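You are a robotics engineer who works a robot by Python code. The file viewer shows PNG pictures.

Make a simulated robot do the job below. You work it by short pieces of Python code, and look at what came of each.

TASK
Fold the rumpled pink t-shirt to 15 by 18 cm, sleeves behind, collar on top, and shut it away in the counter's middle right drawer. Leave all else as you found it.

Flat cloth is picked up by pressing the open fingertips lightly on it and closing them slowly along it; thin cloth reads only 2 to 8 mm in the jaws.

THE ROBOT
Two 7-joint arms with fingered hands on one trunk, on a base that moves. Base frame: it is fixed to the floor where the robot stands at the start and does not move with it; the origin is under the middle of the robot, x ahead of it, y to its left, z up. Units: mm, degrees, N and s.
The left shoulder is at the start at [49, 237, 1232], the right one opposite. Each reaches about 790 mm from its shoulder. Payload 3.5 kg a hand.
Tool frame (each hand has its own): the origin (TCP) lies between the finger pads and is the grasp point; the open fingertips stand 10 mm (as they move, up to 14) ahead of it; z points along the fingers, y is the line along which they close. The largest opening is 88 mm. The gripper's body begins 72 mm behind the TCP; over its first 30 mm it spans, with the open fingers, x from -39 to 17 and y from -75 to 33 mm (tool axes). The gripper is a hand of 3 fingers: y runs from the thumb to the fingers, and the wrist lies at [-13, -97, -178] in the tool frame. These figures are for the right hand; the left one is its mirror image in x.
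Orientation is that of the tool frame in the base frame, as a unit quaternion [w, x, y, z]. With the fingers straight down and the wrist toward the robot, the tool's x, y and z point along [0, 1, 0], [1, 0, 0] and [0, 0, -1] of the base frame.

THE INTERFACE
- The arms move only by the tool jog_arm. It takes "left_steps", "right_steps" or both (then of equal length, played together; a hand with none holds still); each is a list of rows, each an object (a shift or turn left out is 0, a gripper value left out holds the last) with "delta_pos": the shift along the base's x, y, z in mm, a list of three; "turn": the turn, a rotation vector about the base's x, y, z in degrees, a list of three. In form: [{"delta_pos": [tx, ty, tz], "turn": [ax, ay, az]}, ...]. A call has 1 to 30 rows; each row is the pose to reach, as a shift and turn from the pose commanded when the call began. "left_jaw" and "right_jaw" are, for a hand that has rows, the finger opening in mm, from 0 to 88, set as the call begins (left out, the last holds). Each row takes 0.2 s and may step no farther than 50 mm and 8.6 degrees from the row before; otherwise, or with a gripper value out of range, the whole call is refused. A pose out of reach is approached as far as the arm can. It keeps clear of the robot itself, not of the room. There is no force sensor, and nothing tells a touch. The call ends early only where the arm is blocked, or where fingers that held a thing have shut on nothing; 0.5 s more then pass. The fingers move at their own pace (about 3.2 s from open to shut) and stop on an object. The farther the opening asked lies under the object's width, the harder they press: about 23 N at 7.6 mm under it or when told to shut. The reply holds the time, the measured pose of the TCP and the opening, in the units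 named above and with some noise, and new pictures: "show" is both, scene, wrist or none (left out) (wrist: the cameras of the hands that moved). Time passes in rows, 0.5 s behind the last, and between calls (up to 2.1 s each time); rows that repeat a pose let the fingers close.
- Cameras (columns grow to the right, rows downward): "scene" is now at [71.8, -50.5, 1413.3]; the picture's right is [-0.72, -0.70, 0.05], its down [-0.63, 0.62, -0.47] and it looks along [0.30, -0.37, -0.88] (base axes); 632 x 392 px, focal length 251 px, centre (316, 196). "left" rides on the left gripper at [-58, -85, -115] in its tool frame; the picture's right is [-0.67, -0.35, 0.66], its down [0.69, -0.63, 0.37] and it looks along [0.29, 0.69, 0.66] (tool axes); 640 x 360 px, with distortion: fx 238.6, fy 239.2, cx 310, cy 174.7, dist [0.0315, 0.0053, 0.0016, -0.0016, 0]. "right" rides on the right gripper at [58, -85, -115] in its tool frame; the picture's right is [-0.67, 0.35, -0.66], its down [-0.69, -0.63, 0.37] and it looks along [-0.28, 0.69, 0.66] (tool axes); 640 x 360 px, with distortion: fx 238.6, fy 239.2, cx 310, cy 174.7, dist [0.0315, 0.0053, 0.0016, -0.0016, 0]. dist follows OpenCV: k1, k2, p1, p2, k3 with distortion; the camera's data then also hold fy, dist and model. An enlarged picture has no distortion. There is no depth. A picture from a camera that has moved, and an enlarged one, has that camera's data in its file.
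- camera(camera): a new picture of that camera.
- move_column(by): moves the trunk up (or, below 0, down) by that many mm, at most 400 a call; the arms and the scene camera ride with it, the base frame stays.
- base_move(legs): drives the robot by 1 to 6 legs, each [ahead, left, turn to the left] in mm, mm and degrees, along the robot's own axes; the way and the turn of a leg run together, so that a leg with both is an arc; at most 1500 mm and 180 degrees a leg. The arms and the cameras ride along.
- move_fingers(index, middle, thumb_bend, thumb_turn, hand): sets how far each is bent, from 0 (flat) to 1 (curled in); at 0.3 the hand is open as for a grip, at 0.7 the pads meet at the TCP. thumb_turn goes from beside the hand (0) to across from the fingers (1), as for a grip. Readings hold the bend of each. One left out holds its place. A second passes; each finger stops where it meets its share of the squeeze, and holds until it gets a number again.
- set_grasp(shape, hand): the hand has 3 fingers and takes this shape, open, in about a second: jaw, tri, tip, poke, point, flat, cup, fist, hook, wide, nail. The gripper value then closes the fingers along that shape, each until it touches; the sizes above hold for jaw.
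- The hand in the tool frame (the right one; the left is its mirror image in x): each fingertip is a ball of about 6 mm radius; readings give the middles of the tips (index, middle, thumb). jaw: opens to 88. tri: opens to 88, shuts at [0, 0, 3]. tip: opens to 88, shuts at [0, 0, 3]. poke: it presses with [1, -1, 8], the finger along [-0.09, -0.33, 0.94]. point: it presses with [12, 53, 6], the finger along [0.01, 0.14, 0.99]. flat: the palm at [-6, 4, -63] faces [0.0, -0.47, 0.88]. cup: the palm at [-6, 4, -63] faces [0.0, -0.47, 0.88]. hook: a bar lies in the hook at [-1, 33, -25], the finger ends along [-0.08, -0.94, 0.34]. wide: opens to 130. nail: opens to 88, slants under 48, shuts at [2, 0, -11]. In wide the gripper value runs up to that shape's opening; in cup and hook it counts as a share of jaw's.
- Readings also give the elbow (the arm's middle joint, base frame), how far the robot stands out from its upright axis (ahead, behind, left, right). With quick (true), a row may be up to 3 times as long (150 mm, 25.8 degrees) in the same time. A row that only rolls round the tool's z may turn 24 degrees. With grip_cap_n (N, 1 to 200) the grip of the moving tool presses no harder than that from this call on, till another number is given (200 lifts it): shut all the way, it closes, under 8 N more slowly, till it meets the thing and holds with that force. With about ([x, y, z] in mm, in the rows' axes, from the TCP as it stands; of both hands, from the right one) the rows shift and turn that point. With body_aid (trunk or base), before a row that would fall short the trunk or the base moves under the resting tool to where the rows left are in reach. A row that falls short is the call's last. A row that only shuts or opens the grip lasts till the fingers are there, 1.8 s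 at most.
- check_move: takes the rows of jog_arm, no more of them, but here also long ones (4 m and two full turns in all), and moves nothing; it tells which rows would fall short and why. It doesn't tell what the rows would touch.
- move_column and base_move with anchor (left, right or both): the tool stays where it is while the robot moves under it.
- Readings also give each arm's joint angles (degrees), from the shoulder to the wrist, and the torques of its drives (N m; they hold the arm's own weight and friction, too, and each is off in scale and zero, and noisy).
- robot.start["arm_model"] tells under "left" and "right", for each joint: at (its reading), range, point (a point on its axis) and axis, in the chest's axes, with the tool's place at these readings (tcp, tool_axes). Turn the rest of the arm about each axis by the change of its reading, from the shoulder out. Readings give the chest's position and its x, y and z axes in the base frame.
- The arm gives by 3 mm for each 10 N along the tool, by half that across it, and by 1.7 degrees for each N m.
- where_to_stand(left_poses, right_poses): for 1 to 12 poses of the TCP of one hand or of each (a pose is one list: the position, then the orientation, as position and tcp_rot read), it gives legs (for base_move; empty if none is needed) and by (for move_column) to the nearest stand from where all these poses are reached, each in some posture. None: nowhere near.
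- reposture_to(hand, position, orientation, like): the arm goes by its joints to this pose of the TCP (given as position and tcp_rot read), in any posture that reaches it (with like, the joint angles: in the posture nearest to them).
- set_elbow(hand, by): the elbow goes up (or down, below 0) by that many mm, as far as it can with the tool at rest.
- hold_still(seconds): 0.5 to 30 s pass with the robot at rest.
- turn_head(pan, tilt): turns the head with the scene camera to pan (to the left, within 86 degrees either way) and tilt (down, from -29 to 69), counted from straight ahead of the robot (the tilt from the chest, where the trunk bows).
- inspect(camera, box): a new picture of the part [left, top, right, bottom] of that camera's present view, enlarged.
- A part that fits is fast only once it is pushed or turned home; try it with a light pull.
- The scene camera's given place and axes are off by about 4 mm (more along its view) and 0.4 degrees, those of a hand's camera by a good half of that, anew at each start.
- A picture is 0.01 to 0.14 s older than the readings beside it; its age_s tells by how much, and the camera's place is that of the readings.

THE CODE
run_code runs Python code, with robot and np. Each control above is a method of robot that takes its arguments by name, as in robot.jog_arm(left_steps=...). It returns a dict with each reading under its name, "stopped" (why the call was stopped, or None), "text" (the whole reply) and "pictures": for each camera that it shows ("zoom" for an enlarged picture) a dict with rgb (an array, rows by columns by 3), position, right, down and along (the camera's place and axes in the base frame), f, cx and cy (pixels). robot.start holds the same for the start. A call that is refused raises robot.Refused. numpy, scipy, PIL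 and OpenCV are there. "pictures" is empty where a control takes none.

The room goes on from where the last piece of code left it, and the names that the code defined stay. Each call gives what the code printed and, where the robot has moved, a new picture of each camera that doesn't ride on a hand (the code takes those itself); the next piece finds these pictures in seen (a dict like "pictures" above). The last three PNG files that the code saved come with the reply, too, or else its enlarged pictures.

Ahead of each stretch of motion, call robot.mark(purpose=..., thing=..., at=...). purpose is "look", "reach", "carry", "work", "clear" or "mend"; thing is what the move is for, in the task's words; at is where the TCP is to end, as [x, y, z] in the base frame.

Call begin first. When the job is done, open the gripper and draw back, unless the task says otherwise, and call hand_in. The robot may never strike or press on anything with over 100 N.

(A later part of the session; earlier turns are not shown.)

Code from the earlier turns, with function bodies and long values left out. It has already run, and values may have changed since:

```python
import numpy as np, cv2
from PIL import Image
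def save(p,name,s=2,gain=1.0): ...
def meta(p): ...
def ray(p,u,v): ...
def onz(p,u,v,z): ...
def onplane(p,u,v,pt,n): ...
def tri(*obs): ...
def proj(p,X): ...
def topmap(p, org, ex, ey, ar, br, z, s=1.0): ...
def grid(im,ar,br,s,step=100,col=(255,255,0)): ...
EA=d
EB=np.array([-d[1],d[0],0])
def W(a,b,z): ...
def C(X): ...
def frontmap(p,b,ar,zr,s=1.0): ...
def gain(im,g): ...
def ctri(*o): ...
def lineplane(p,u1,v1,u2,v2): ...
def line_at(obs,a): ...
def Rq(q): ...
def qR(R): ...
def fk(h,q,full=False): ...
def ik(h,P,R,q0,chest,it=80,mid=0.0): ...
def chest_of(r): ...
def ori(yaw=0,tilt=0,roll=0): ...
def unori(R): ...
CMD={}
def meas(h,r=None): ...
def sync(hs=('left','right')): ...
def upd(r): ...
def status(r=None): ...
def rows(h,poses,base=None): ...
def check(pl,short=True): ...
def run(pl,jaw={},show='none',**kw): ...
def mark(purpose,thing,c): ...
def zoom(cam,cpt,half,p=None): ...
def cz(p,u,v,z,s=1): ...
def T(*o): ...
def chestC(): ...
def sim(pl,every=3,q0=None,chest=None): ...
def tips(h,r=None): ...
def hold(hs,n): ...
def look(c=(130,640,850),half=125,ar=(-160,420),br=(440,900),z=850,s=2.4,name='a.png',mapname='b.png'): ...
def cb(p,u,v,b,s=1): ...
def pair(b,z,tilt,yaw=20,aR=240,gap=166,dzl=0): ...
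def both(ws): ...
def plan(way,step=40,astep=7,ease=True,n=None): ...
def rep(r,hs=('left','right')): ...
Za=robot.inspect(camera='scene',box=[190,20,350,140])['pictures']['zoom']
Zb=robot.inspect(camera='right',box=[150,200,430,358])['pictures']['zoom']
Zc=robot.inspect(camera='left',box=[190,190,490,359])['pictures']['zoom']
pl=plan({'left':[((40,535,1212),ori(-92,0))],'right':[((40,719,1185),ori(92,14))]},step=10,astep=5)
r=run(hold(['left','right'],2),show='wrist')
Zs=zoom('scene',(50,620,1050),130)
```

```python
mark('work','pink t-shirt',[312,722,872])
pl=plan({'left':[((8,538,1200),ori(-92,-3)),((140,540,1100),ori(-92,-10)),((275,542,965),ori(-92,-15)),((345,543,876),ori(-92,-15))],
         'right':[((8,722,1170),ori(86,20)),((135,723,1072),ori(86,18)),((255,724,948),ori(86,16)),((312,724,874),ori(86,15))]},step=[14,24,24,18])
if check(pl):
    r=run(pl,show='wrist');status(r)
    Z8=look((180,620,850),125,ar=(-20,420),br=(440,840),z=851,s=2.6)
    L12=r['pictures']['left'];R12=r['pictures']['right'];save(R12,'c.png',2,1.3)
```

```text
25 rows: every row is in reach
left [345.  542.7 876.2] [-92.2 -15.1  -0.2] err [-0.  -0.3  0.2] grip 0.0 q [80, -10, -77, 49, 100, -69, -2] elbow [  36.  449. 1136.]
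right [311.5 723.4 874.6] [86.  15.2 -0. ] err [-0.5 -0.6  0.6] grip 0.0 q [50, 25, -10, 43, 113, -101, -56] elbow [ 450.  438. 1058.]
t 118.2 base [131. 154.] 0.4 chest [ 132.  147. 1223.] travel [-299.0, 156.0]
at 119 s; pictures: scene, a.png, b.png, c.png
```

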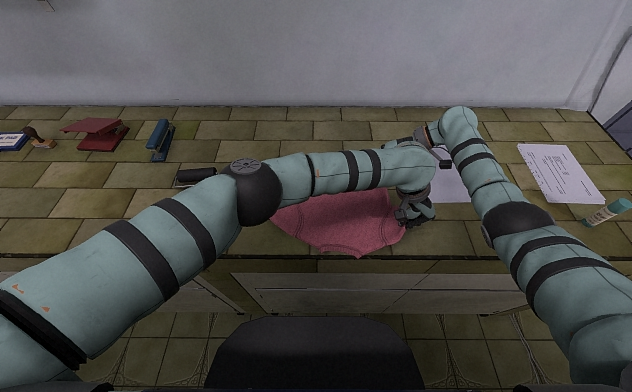

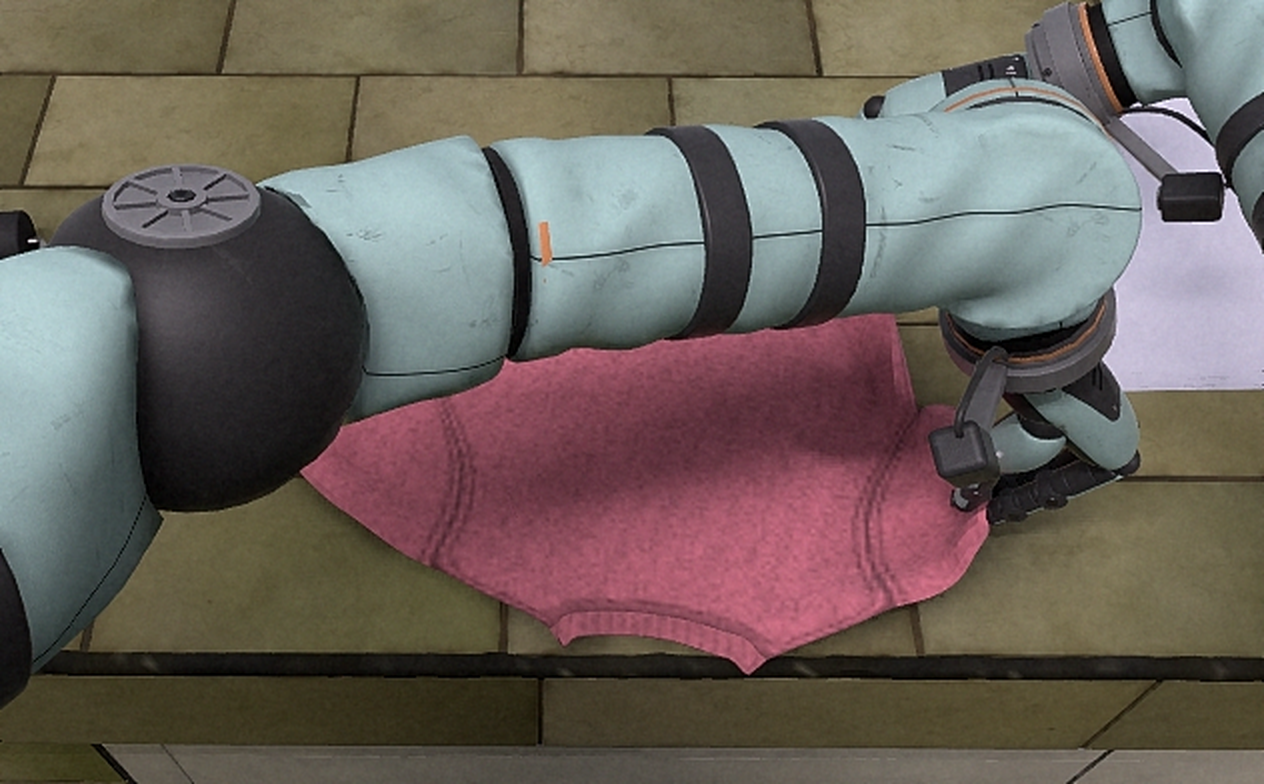

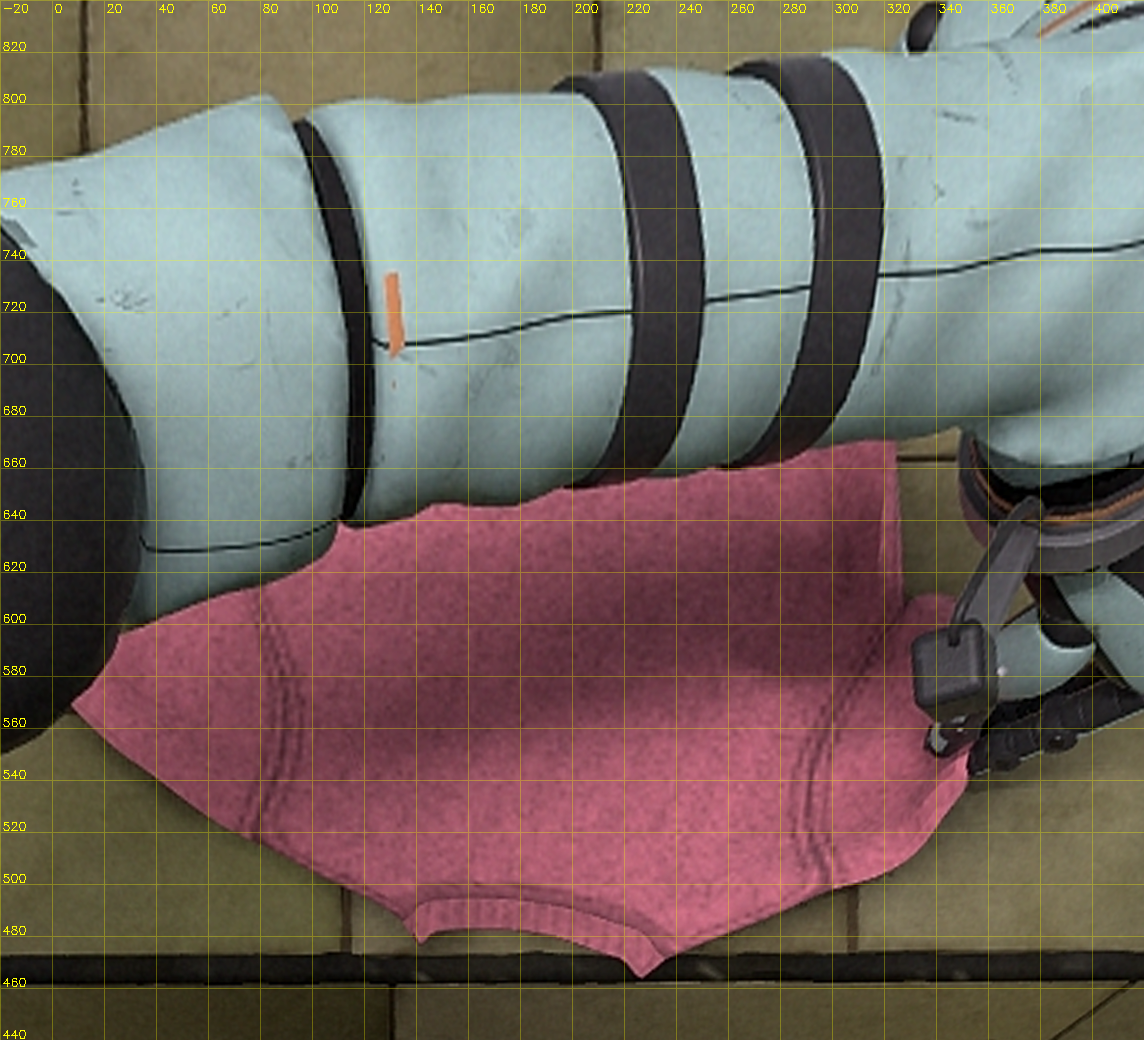

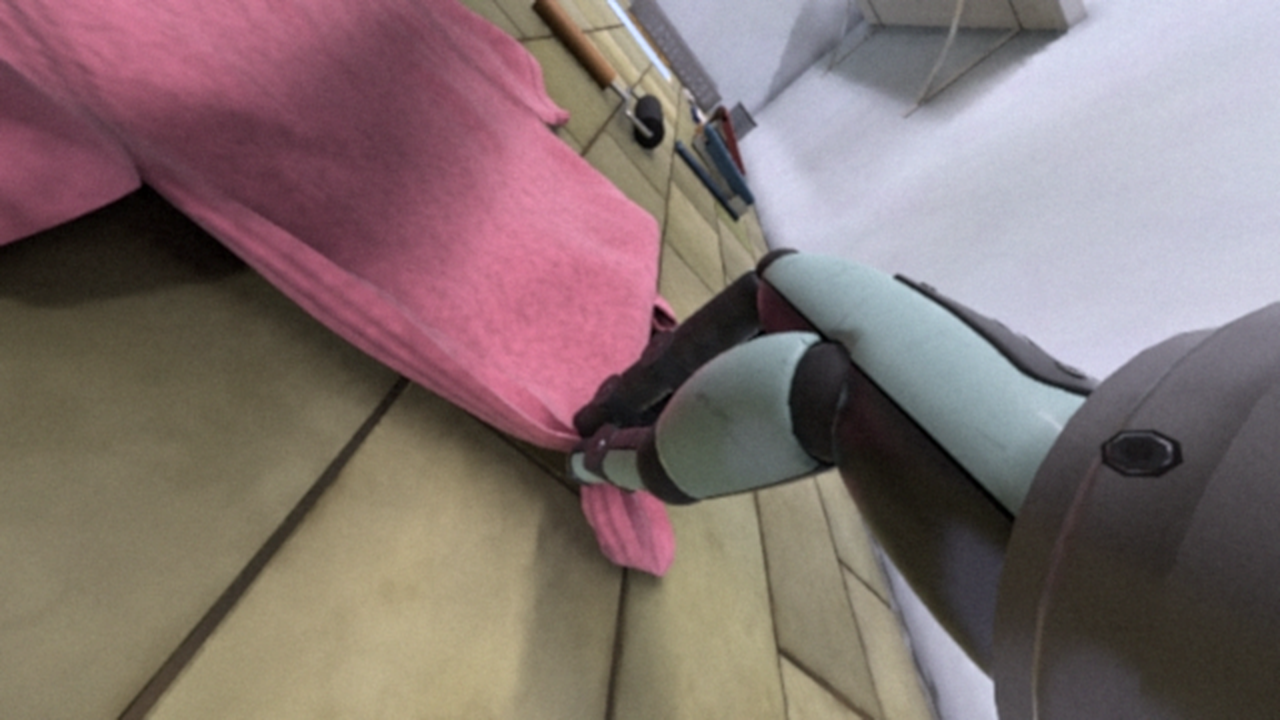

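```python
Zr=robot.inspect(camera='right',box=[200,20,440,300])['pictures']['zoom'];save(Zr,'a.png',2.4,1.4)
ar=(-20,400);br=(520,860)
Image.fromarray(grid(gain(topmap(R12,[0,0,0],EA,EB,ar,br,850,2.8),1.2),ar,br,2.8,20)).save('b.png')
save(L12,'c.png',2,1.4)
```

```text
at 119 s; pictures: a.png, b.png, c.png
```

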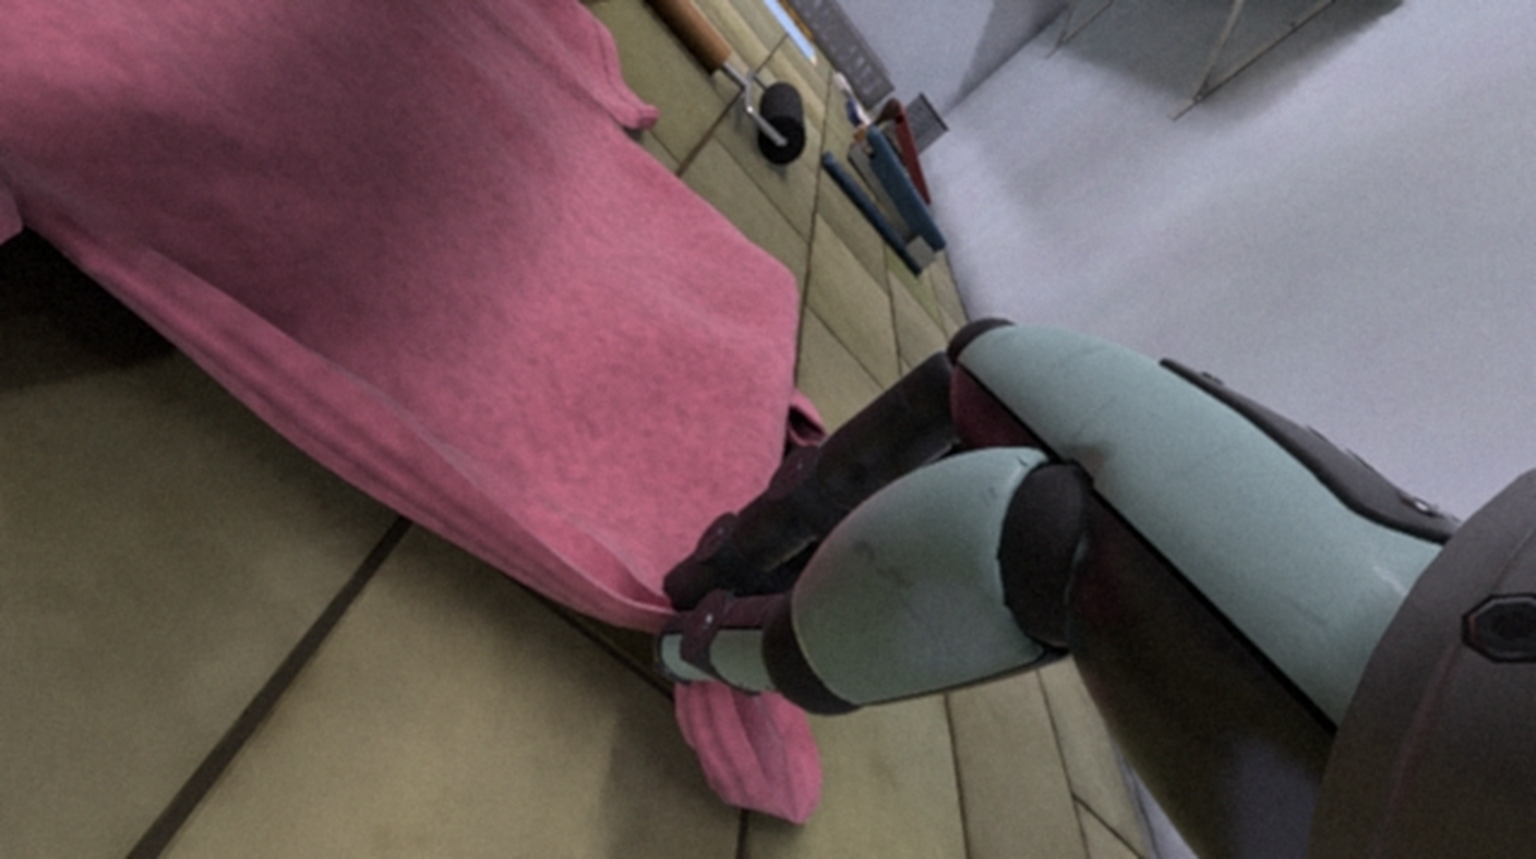

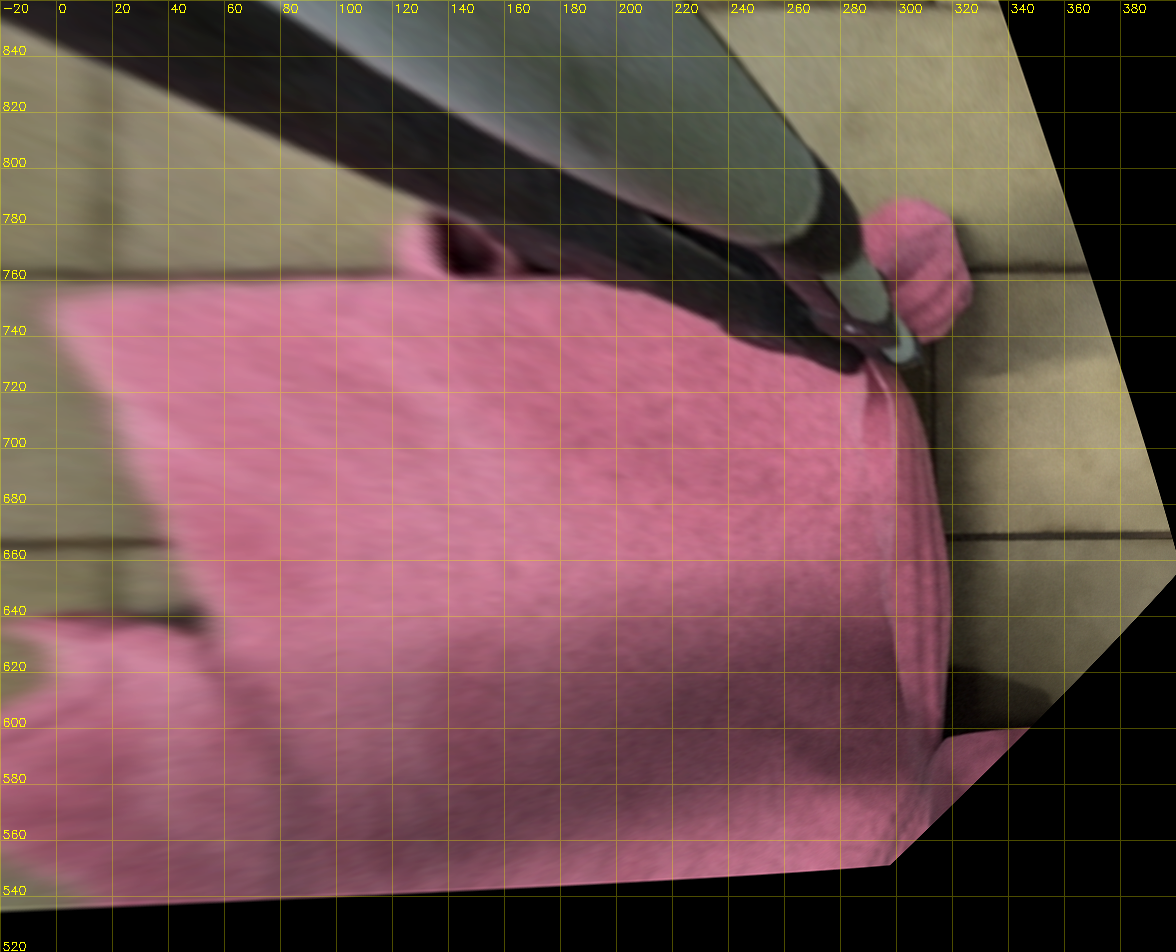

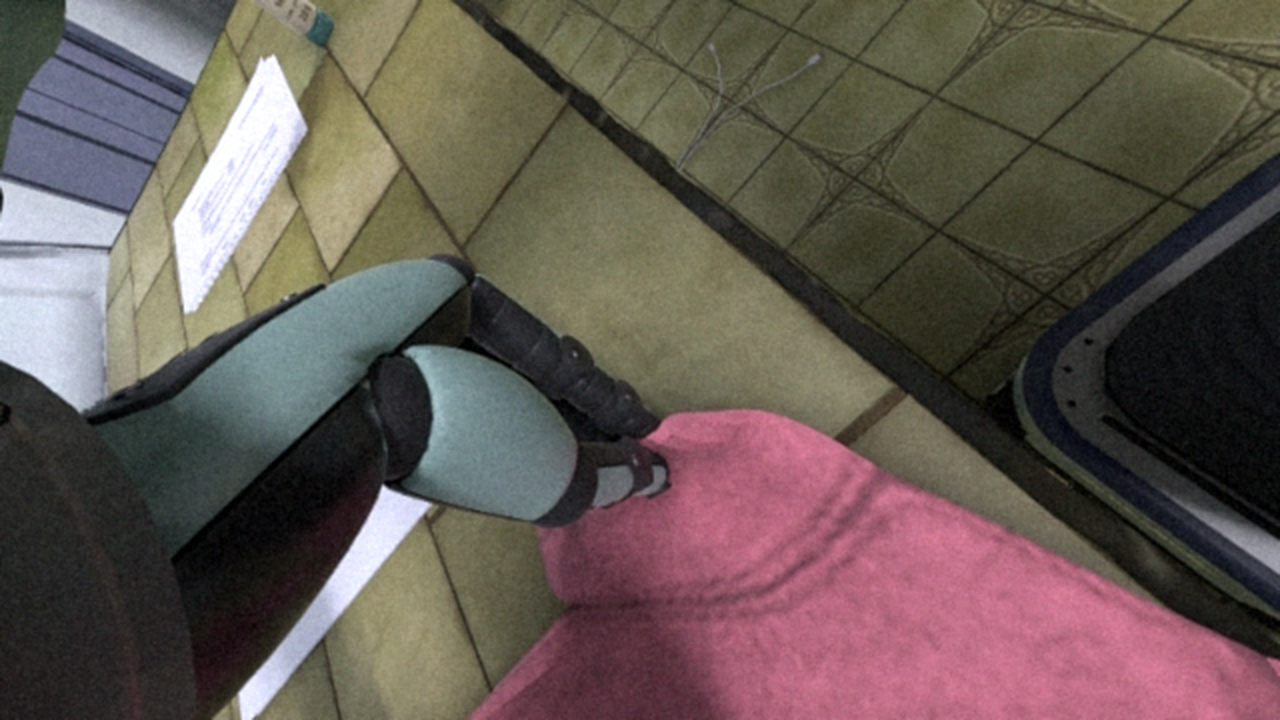

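```python
mark('clear','pink t-shirt',[345,760,940])
run(hold(['left','right'],1),{'left':36,'right':36})
mark('reach','pink t-shirt hem',[-10,760,960])
pl=plan({'left':[((345,545,915),ori(-90,-10)),((170,650,975),ori(-65,0)),((-30,735,960),ori(-45,10))],
         'right':[((314,725,912),ori(82,12)),((335,735,945),ori(62,10)),((355,745,950),ori(45,10))]},step=[20,42,42])
if check(pl):
    r=run(pl,show='wrist');status(r)
    Z9=look((180,650,850),115,ar=(-20,420),br=(440,840),z=851,s=2.6)
    L13=r['pictures']['left'];R13=r['pictures']['right']
    Image.fromarray(gain(np.vstack([cv2.resize(L13['rgb'],None,fx=1.7,fy=1.7),cv2.resize(R13['rgb'],None,fx=1.7,fy=1.7)]),1.3)).save('c.png')
```

```text
15 rows: every row is in reach
left [-30.4 734.6 960.3] [-45.    9.7  -0.1] err [-0.4 -0.4  0.3] grip 36.1 q [66, 57, -70, 87, 94, -37, 6] elbow [-299.  428. 1181.]
right [353.4 744.2 951.3] [45.4  9.8  0.1] err [-1.6 -0.8  1.3] grip 35.0 q [39, 35, -11, 81, 86, -80, -7] elbow [ 511.  390. 1040.]
t 124.3 base [131. 154.] 0.4 chest [ 130.  147. 1223.] travel [-299.0, 156.0]
at 124 s; pictures: scene, a.png, b.png, c.png
```

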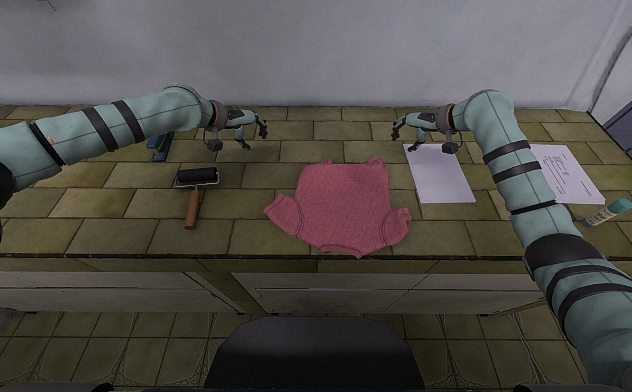

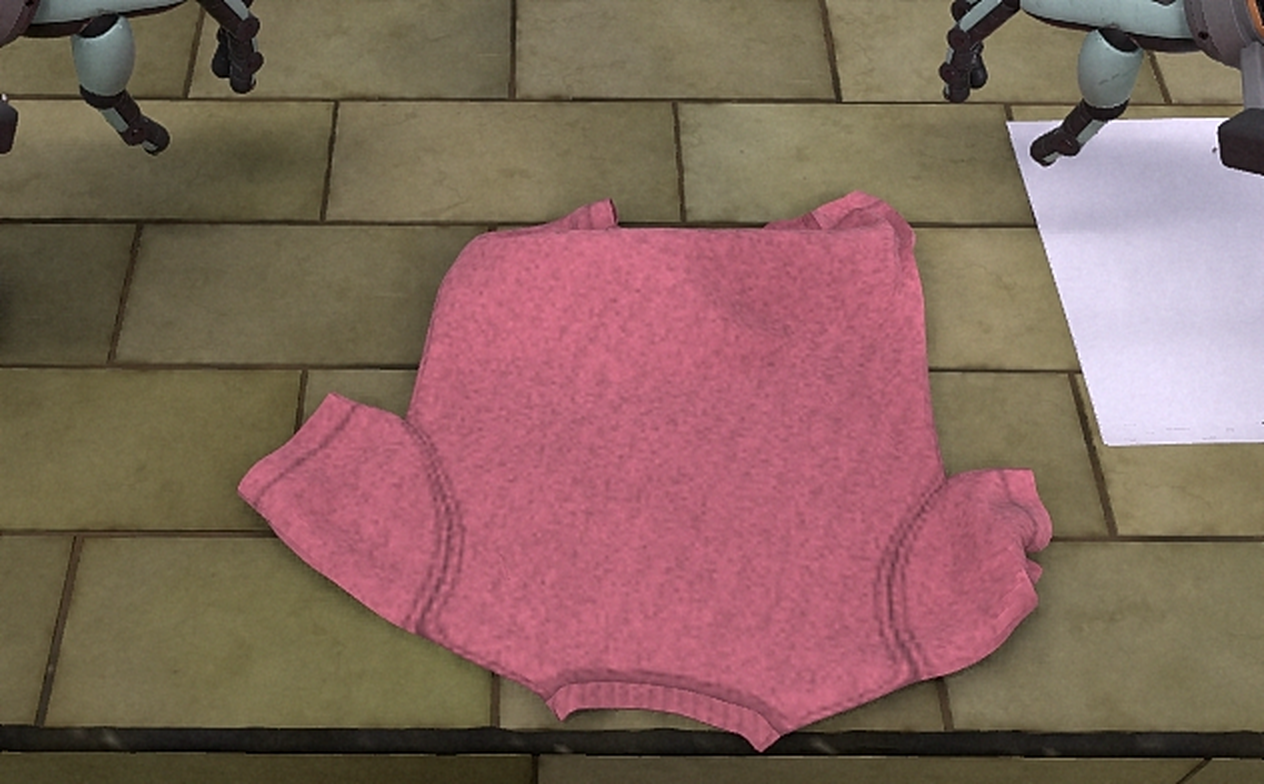

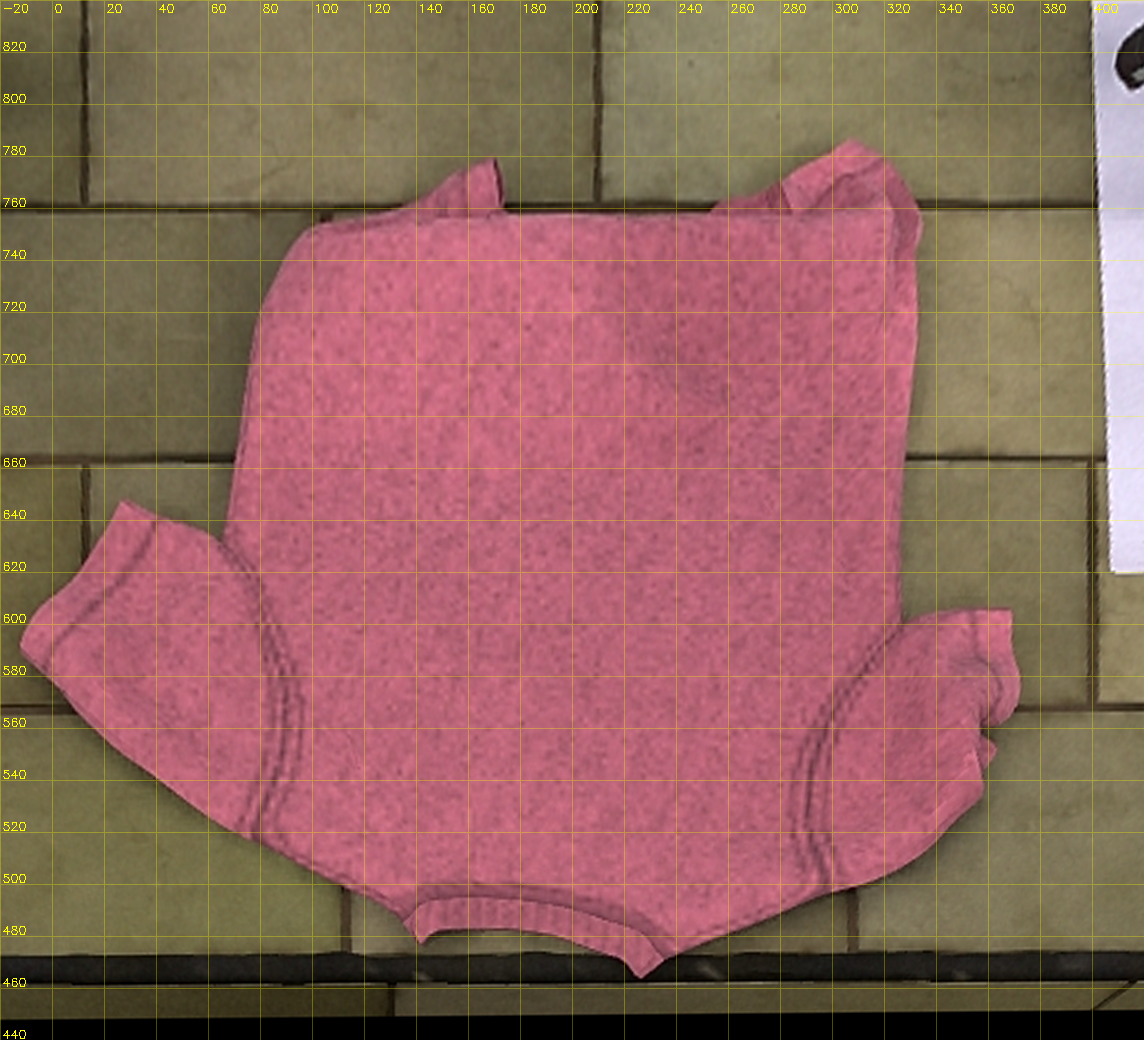

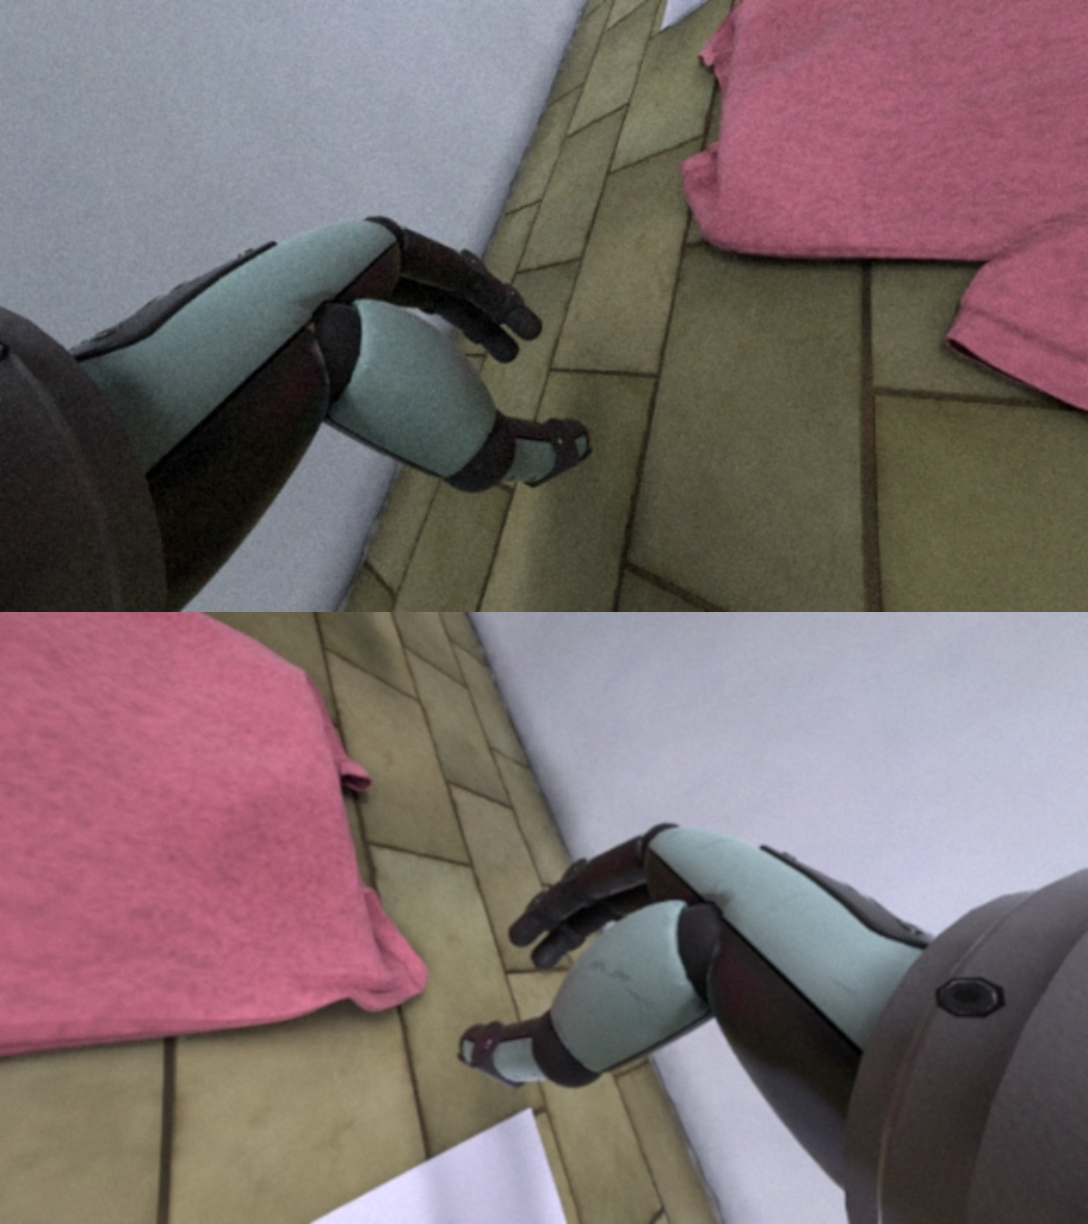

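```python
Za=zoom('scene',(235,755,855),53);save(Za,'a.png',2.4,1.7)
Zl=zoom('left',(155,765,855),54);save(Zl,'b.png',2,1.9)
Zr=zoom('right',(260,765,855),120);save(Zr,'c.png',2,1.6)
```

```text
at 124 s; pictures: a.png, b.png, c.png
```

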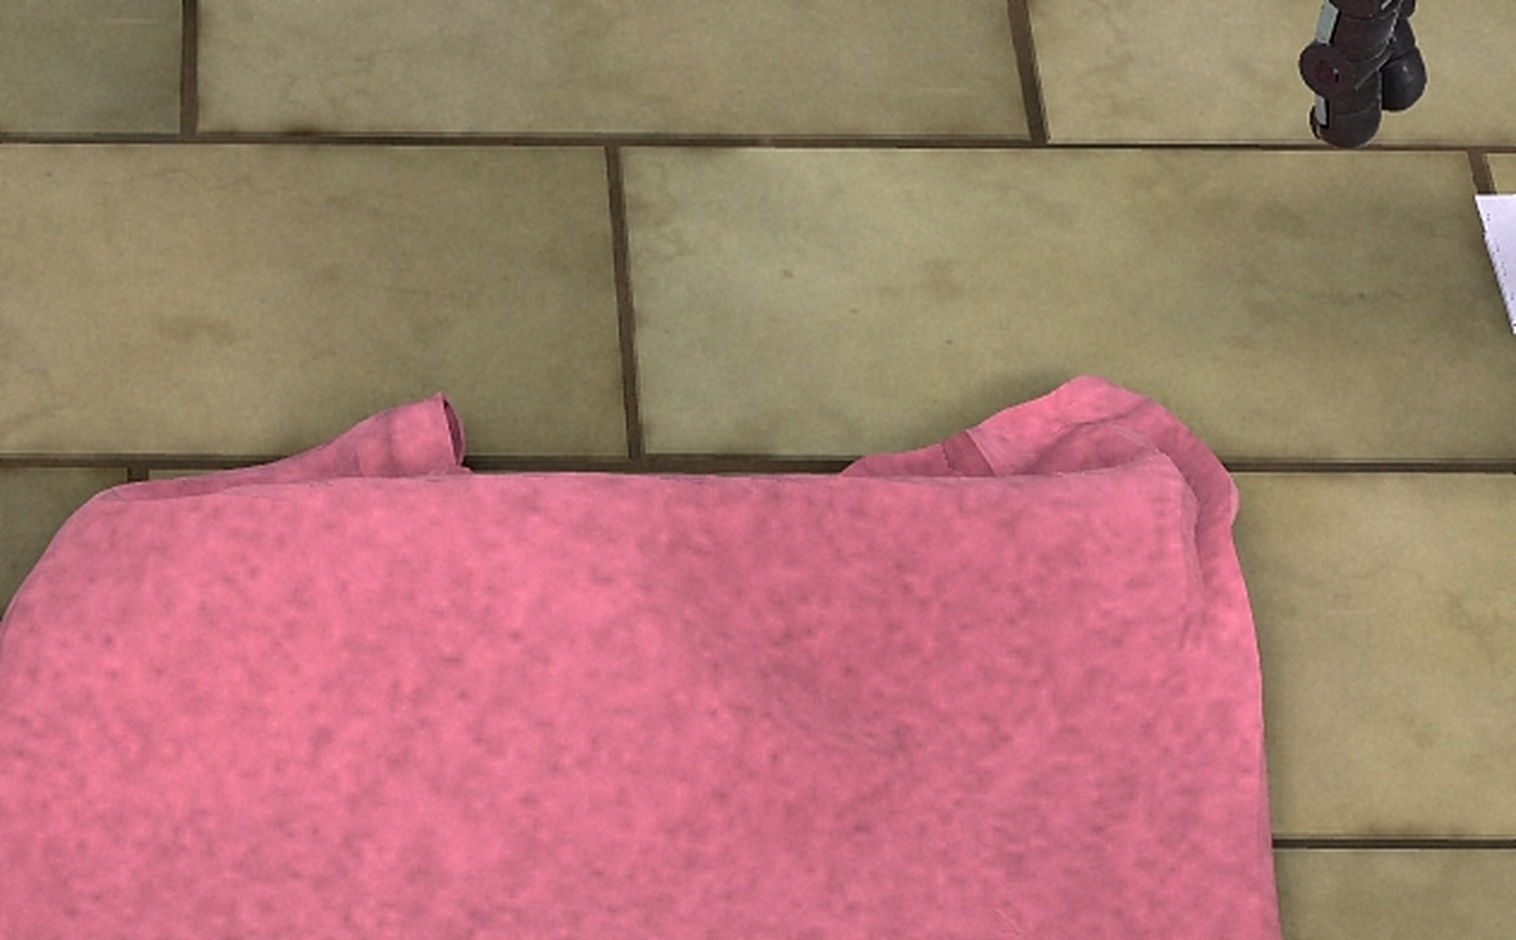

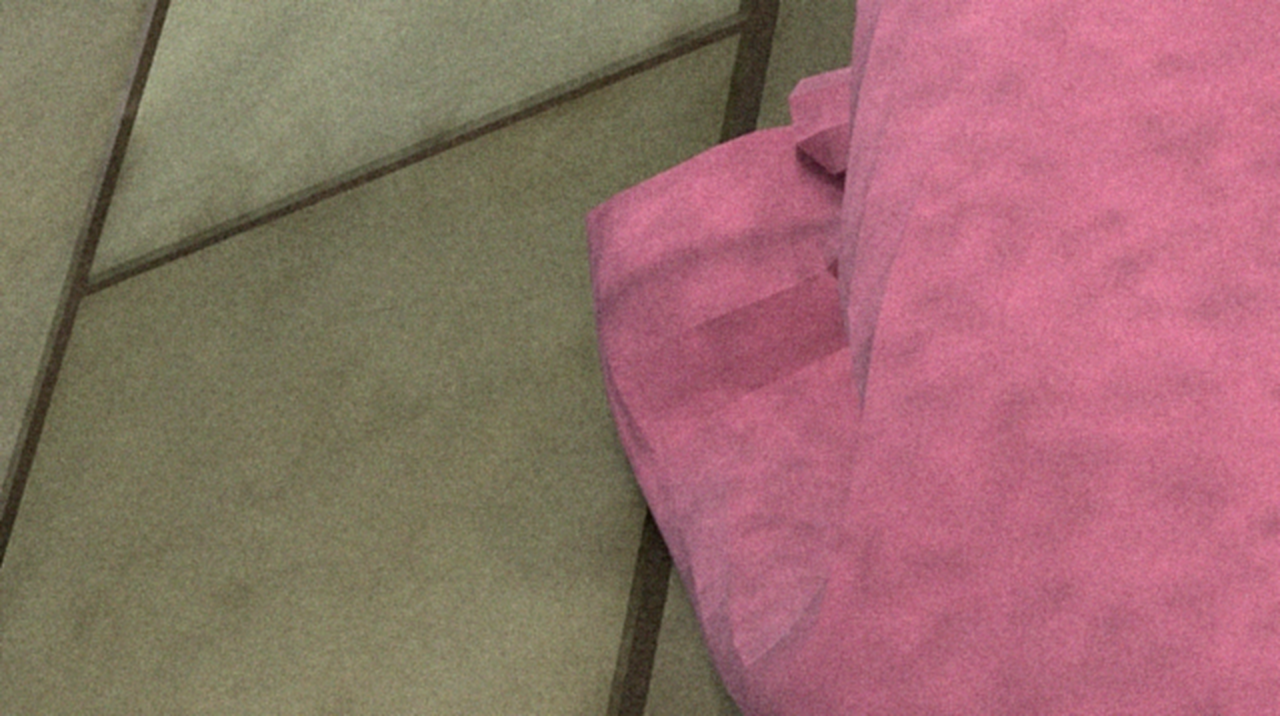

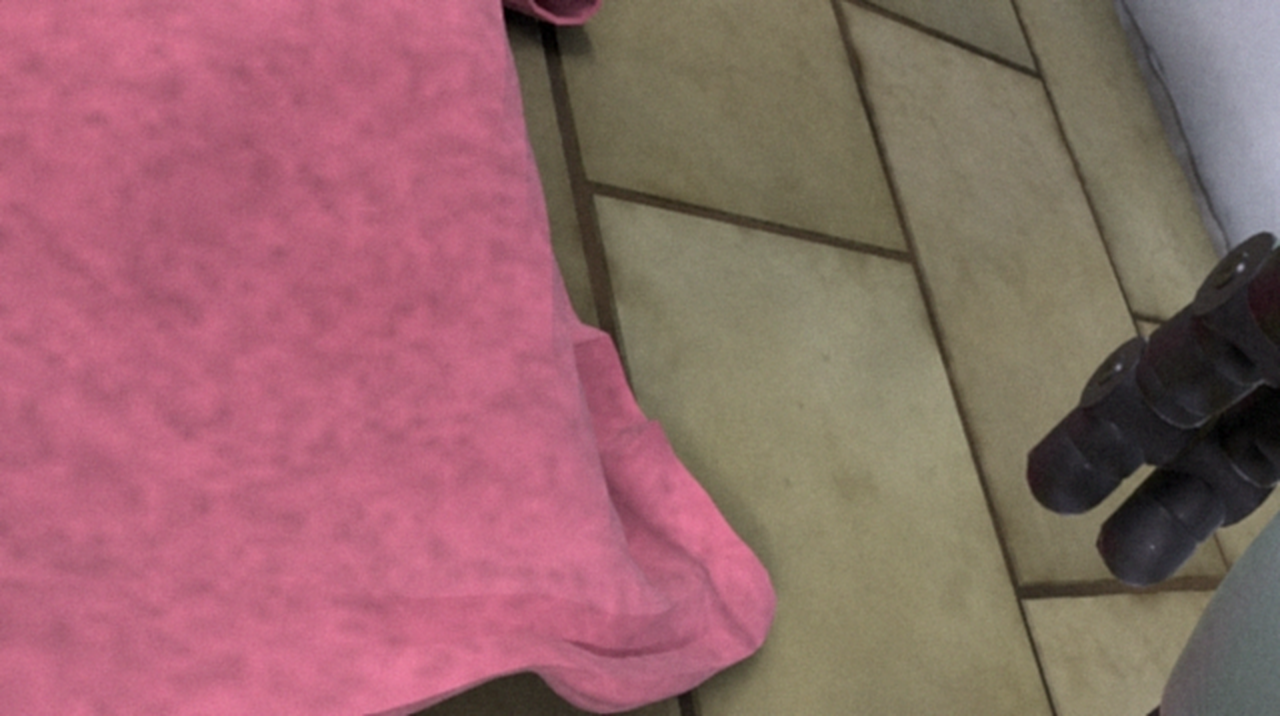

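```python
print('L corner',T((Za,441,395,2.4),(Zl,588,213,2)))
print('R corner',T((Za,1090,377,2.4),(Zr,775,595,2)))
print('R kink',T((Za,968,430,2.4),(Zr,658,420,2)))
print('fold',[cz(Za,u,v,864,2.4) for u,v in((120,490),(360,478),(470,474),(850,476),(1150,455))])
print('L edge',[cz(Za,u,v,853,2.4) for u,v in((250,466),(320,445),(380,412),(465,455))])
print('R edge',[cz(Za,u,v,853,2.4) for u,v in((1150,402),(1237,495),(1020,405))])
mark('reach','pink t-shirt hem',[164,768,855])
r=upd(robot.base_move(legs=[[28,-52,0]]));sync();status(r)
pl=plan({'left':[((150,765,915),ori(-66,0)),((163,768,885),ori(-68,0))],'right':[((320,775,915),ori(40,0)),((303,777,885),ori(40,0))]},step=[35,18])
check(pl);sim(pl,20)
```

```text
L corner (array([169. , 769. , 863.6]), [1.1, 1.1])
R corner (array([308.9, 789.2, 848.9]), [1.3, 1.3])
R kink (array([277.8, 762.3, 861.1]), [1.0, 1.0])
fold [array([102.9, 740.6, 864. ]), array([151.7, 744.2, 864. ]), array([174.2, 745.5, 864. ]), array([251.7, 745.6, 864. ]), array([313.6, 751.8, 864. ])]
L edge [array([129.3, 757. , 853. ]), array([143.9, 762.9, 853. ]), array([156.6, 772.3, 853. ]), array([174.2, 760.4, 853. ])]
R edge [array([319.3, 776.5, 853. ]), array([333.8, 750.8, 853. ]), array([291.7, 775.4, 853. ])]
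left [ 24.  764.8 960.1] [-45.    9.7  -0.1] err [0. 0. 0.] grip 36.1 q [66, 57, -70, 87, 94, -37, 6] elbow [-247.  457. 1181.]
right [407.4 774.3 950.2] [45.3 10.   0.3] err [0. 0. 0.] grip 35.0 q [39, 35, -11, 81, 86, -80, -7] elbow [ 563.  419. 1039.]
t 125.8 base [185. 180.] 0.5 chest [ 185.  177. 1223.] travel [-298.0, 156.0]
7 rows: every row is in reach
left 0 [ 44. 765. 956.] [-47.   9.   0.] e0 [67, 53, -70, 85, 94, -39, 6] elb [-231.  472. 1175.] wr [ -54.  691. 1117.]
left 6 [163. 768. 885.] [-68.   0.   0.] e0 [68, 23, -63, 53, 106, -57, -22] elb [ -91.  512. 1119.] wr [  68.  744. 1063.]
right 0 [394. 774. 948.] [45.  9.  0.] e0 [40, 34, -12, 81, 84, -80, -5] elb [ 558.  426. 1038.] wr [ 491.  696. 1109.]
right 6 [303. 777. 885.] [40.  0.  0.] e0 [45, 23, -25, 73, 67, -76, 9] elb [ 497.  452. 1032.] wr [ 375.  711. 1063.]
at 126 s; pictures: scene
```

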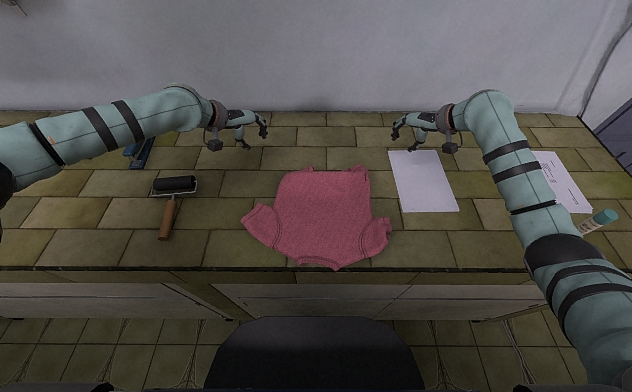

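```python
r=run(pl,{'left':30,'right':30},show='wrist');status(r);print(tips('left'),tips('right'))
L14=r['pictures']['left'];R14=r['pictures']['right']
def overlay(im,ar,br,s,pts,col=(0,255,255)):
    for p in pts: cv2.circle(im,(int((p[0]-ar[0])*s),int((br[1]-p[1])*s)),int(6*s),col,1)
    return im
def hmap(p,h,z,half=60,s=5,g=1.5):
    c=CMD[h][0];ar=(int(c[0]-half),int(c[0]+half));br=(int(c[1]-half),int(c[1]+half))
    return overlay(grid(gain(topmap(p,[0,0,0],EA,EB,ar,br,z,s),g),ar,br,s,20),ar,br,s,tips(h))
Zl=zoom('left',(160,765,855),95);Zr=zoom('right',(303,772,855),95)
Image.fromarray(np.hstack([hmap(Zl,'left',857,g=1.8),hmap(Zr,'right',853)])).save('a.png')
save(Zl,'b.png',1.6,1.8);save(Zr,'c.png',1.6,1.5)
```

```text
left [161.1 766.8 885.5] [-68.1   0.2   0. ] err [-1.9 -1.2  0.5] grip 29.3 q [70, 25, -68, 54, 110, -54, -23] elbow [ -97.  511. 1131.]
right [301.8 776.6 885.8] [40.  -0.1  0.1] err [-1.2 -0.4  0.8] grip 29.6 q [45, 23, -24, 73, 67, -77, 9] elbow [ 493.  448. 1032.]
t 128.2 base [185. 180.] 0.5 chest [ 182.  176. 1223.] travel [-298.0, 156.0]
[[182.3 769.9 882.7]
 [177.9 783.  883.1]
 [140.3 758.8 883.1]] [[283.9 789.4 882.9]
 [294.9 798.4 882.8]
 [315.3 760.7 884.1]]
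at 128 s; pictures: scene, a.png, b.png, c.png
```

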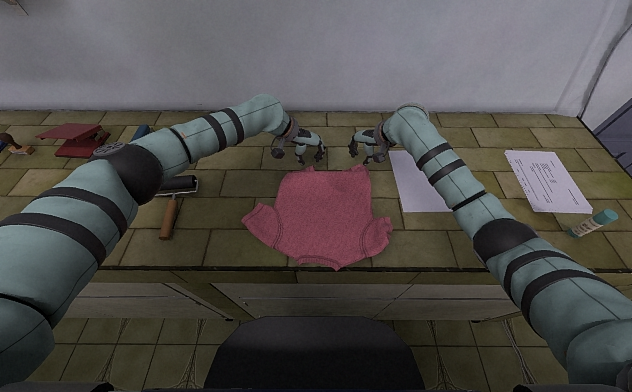

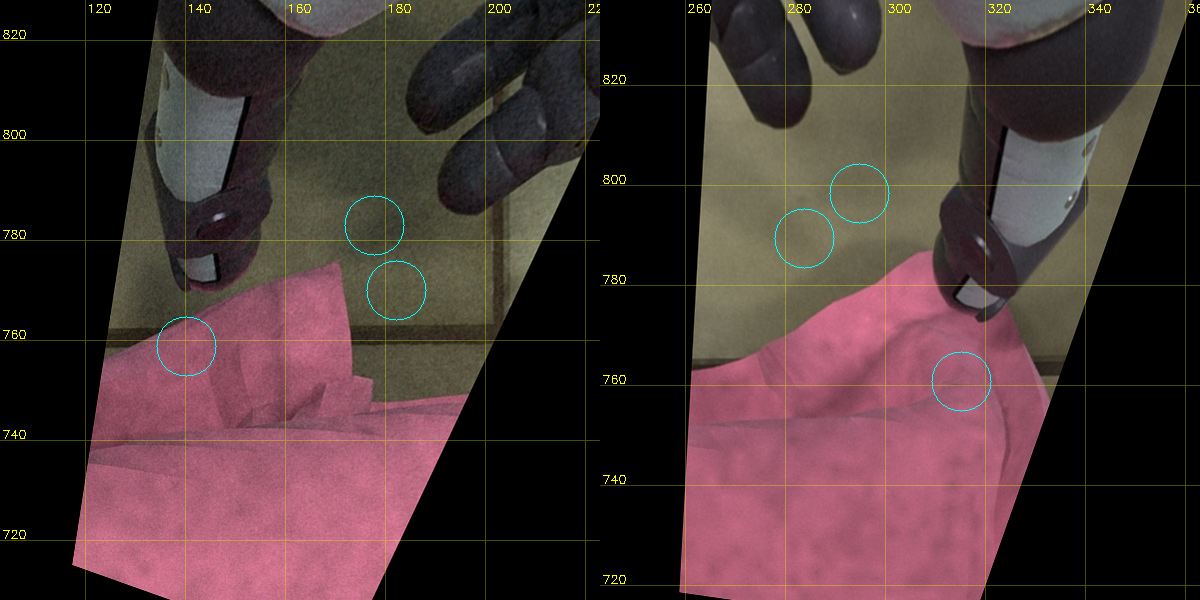

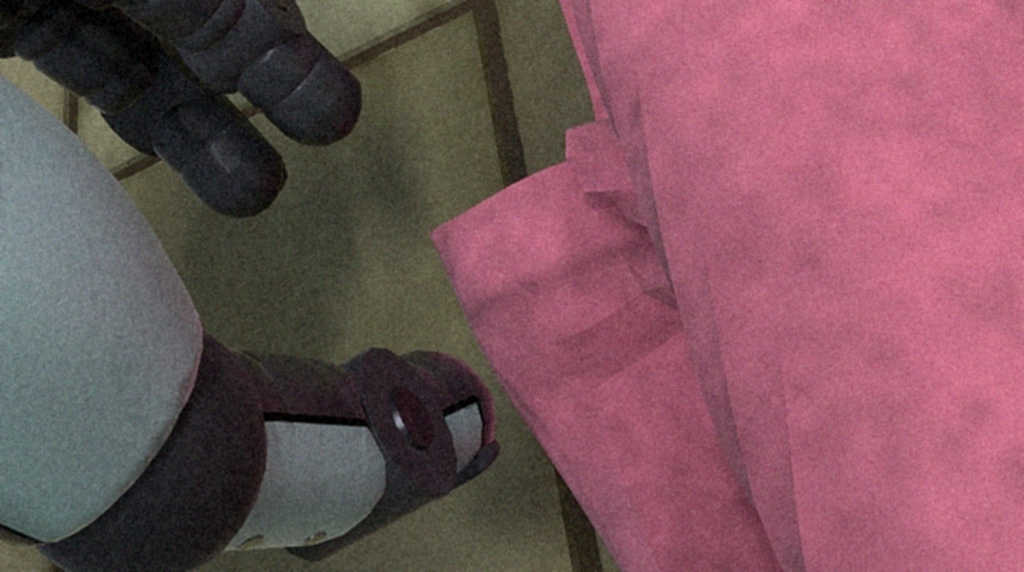

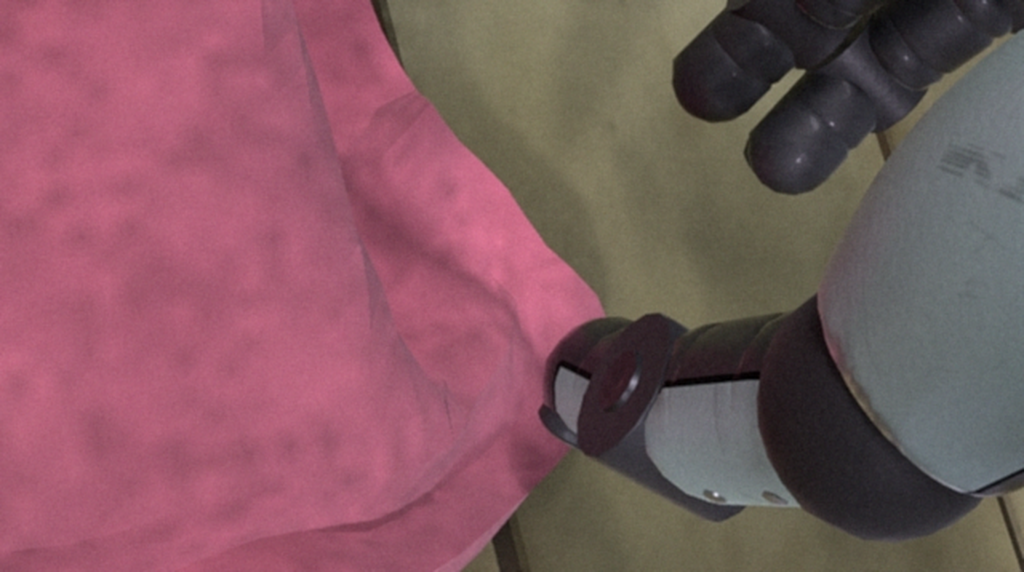

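```python
def resync_xy():
    for h in('left','right'):
        p,R=meas(h);CMD[h]=(np.r_[p[:2],CMD[h][0][2]],CMD[h][1])
resync_xy()
r=run(plan({'left':[((161,762,866),ori(-71)),((161,762,853.7),ori(-71))],'right':[((303.5,777.5,866),ori(38)),((303.5,777.5,853.7),ori(38))]},step=[14,7]));rep(r)
r=run(hold(['left','right'],1),{'left':0,'right':0});print(r['left_fingertips'],r['right_fingertips']);rep(r)
Zl=zoom('left',(161,762,858),90);save(Zl,'a.png',1.6,1.8)
Zr=zoom('right',(303,777,858),90);save(Zr,'b.png',1.6,1.5)
Za=zoom('scene',(235,755,855),60);save(Za,'c.png',2,1.7)
```

```text
left cmdz 853.7 err [ 0.1 -0.6  2.1] w 29.3 tipz [853.  853.3 852.7] tq [13.21, 2.38, 1.54, 0.88, 0.0, 0.01, 0.11]
right cmdz 853.7 err [ 0.1 -0.3  2.5] w 30.0 tipz [853.4 853.3 854.2] tq [11.32, 3.51, 2.95, 3.03, 0.04, -0.08, 0.11]
[[-6.0, 3.3, 4.1], [9.4, 2.9, 3.8], [-0.7, -8.7, 3.4]] [[5.3, 0.2, 2.6], [-9.8, -0.4, 3.2], [0.1, -7.2, 2.8]]
left cmdz 853.7 err [-0.  -0.4  2.5] w 0.0 tipz [852.1 852.4 852.8] tq [12.11, 2.23, 1.51, 1.11, -0.04, -0.03, 0.09]
right cmdz 853.7 err [ 0.1 -0.3  3. ] w 0.0 tipz [854.1 853.5 853.9] tq [11.02, 3.17, 2.75, 2.5, -0.11, -0.1, 0.12]
at 134 s; pictures: scene, a.png, b.png, c.png
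```

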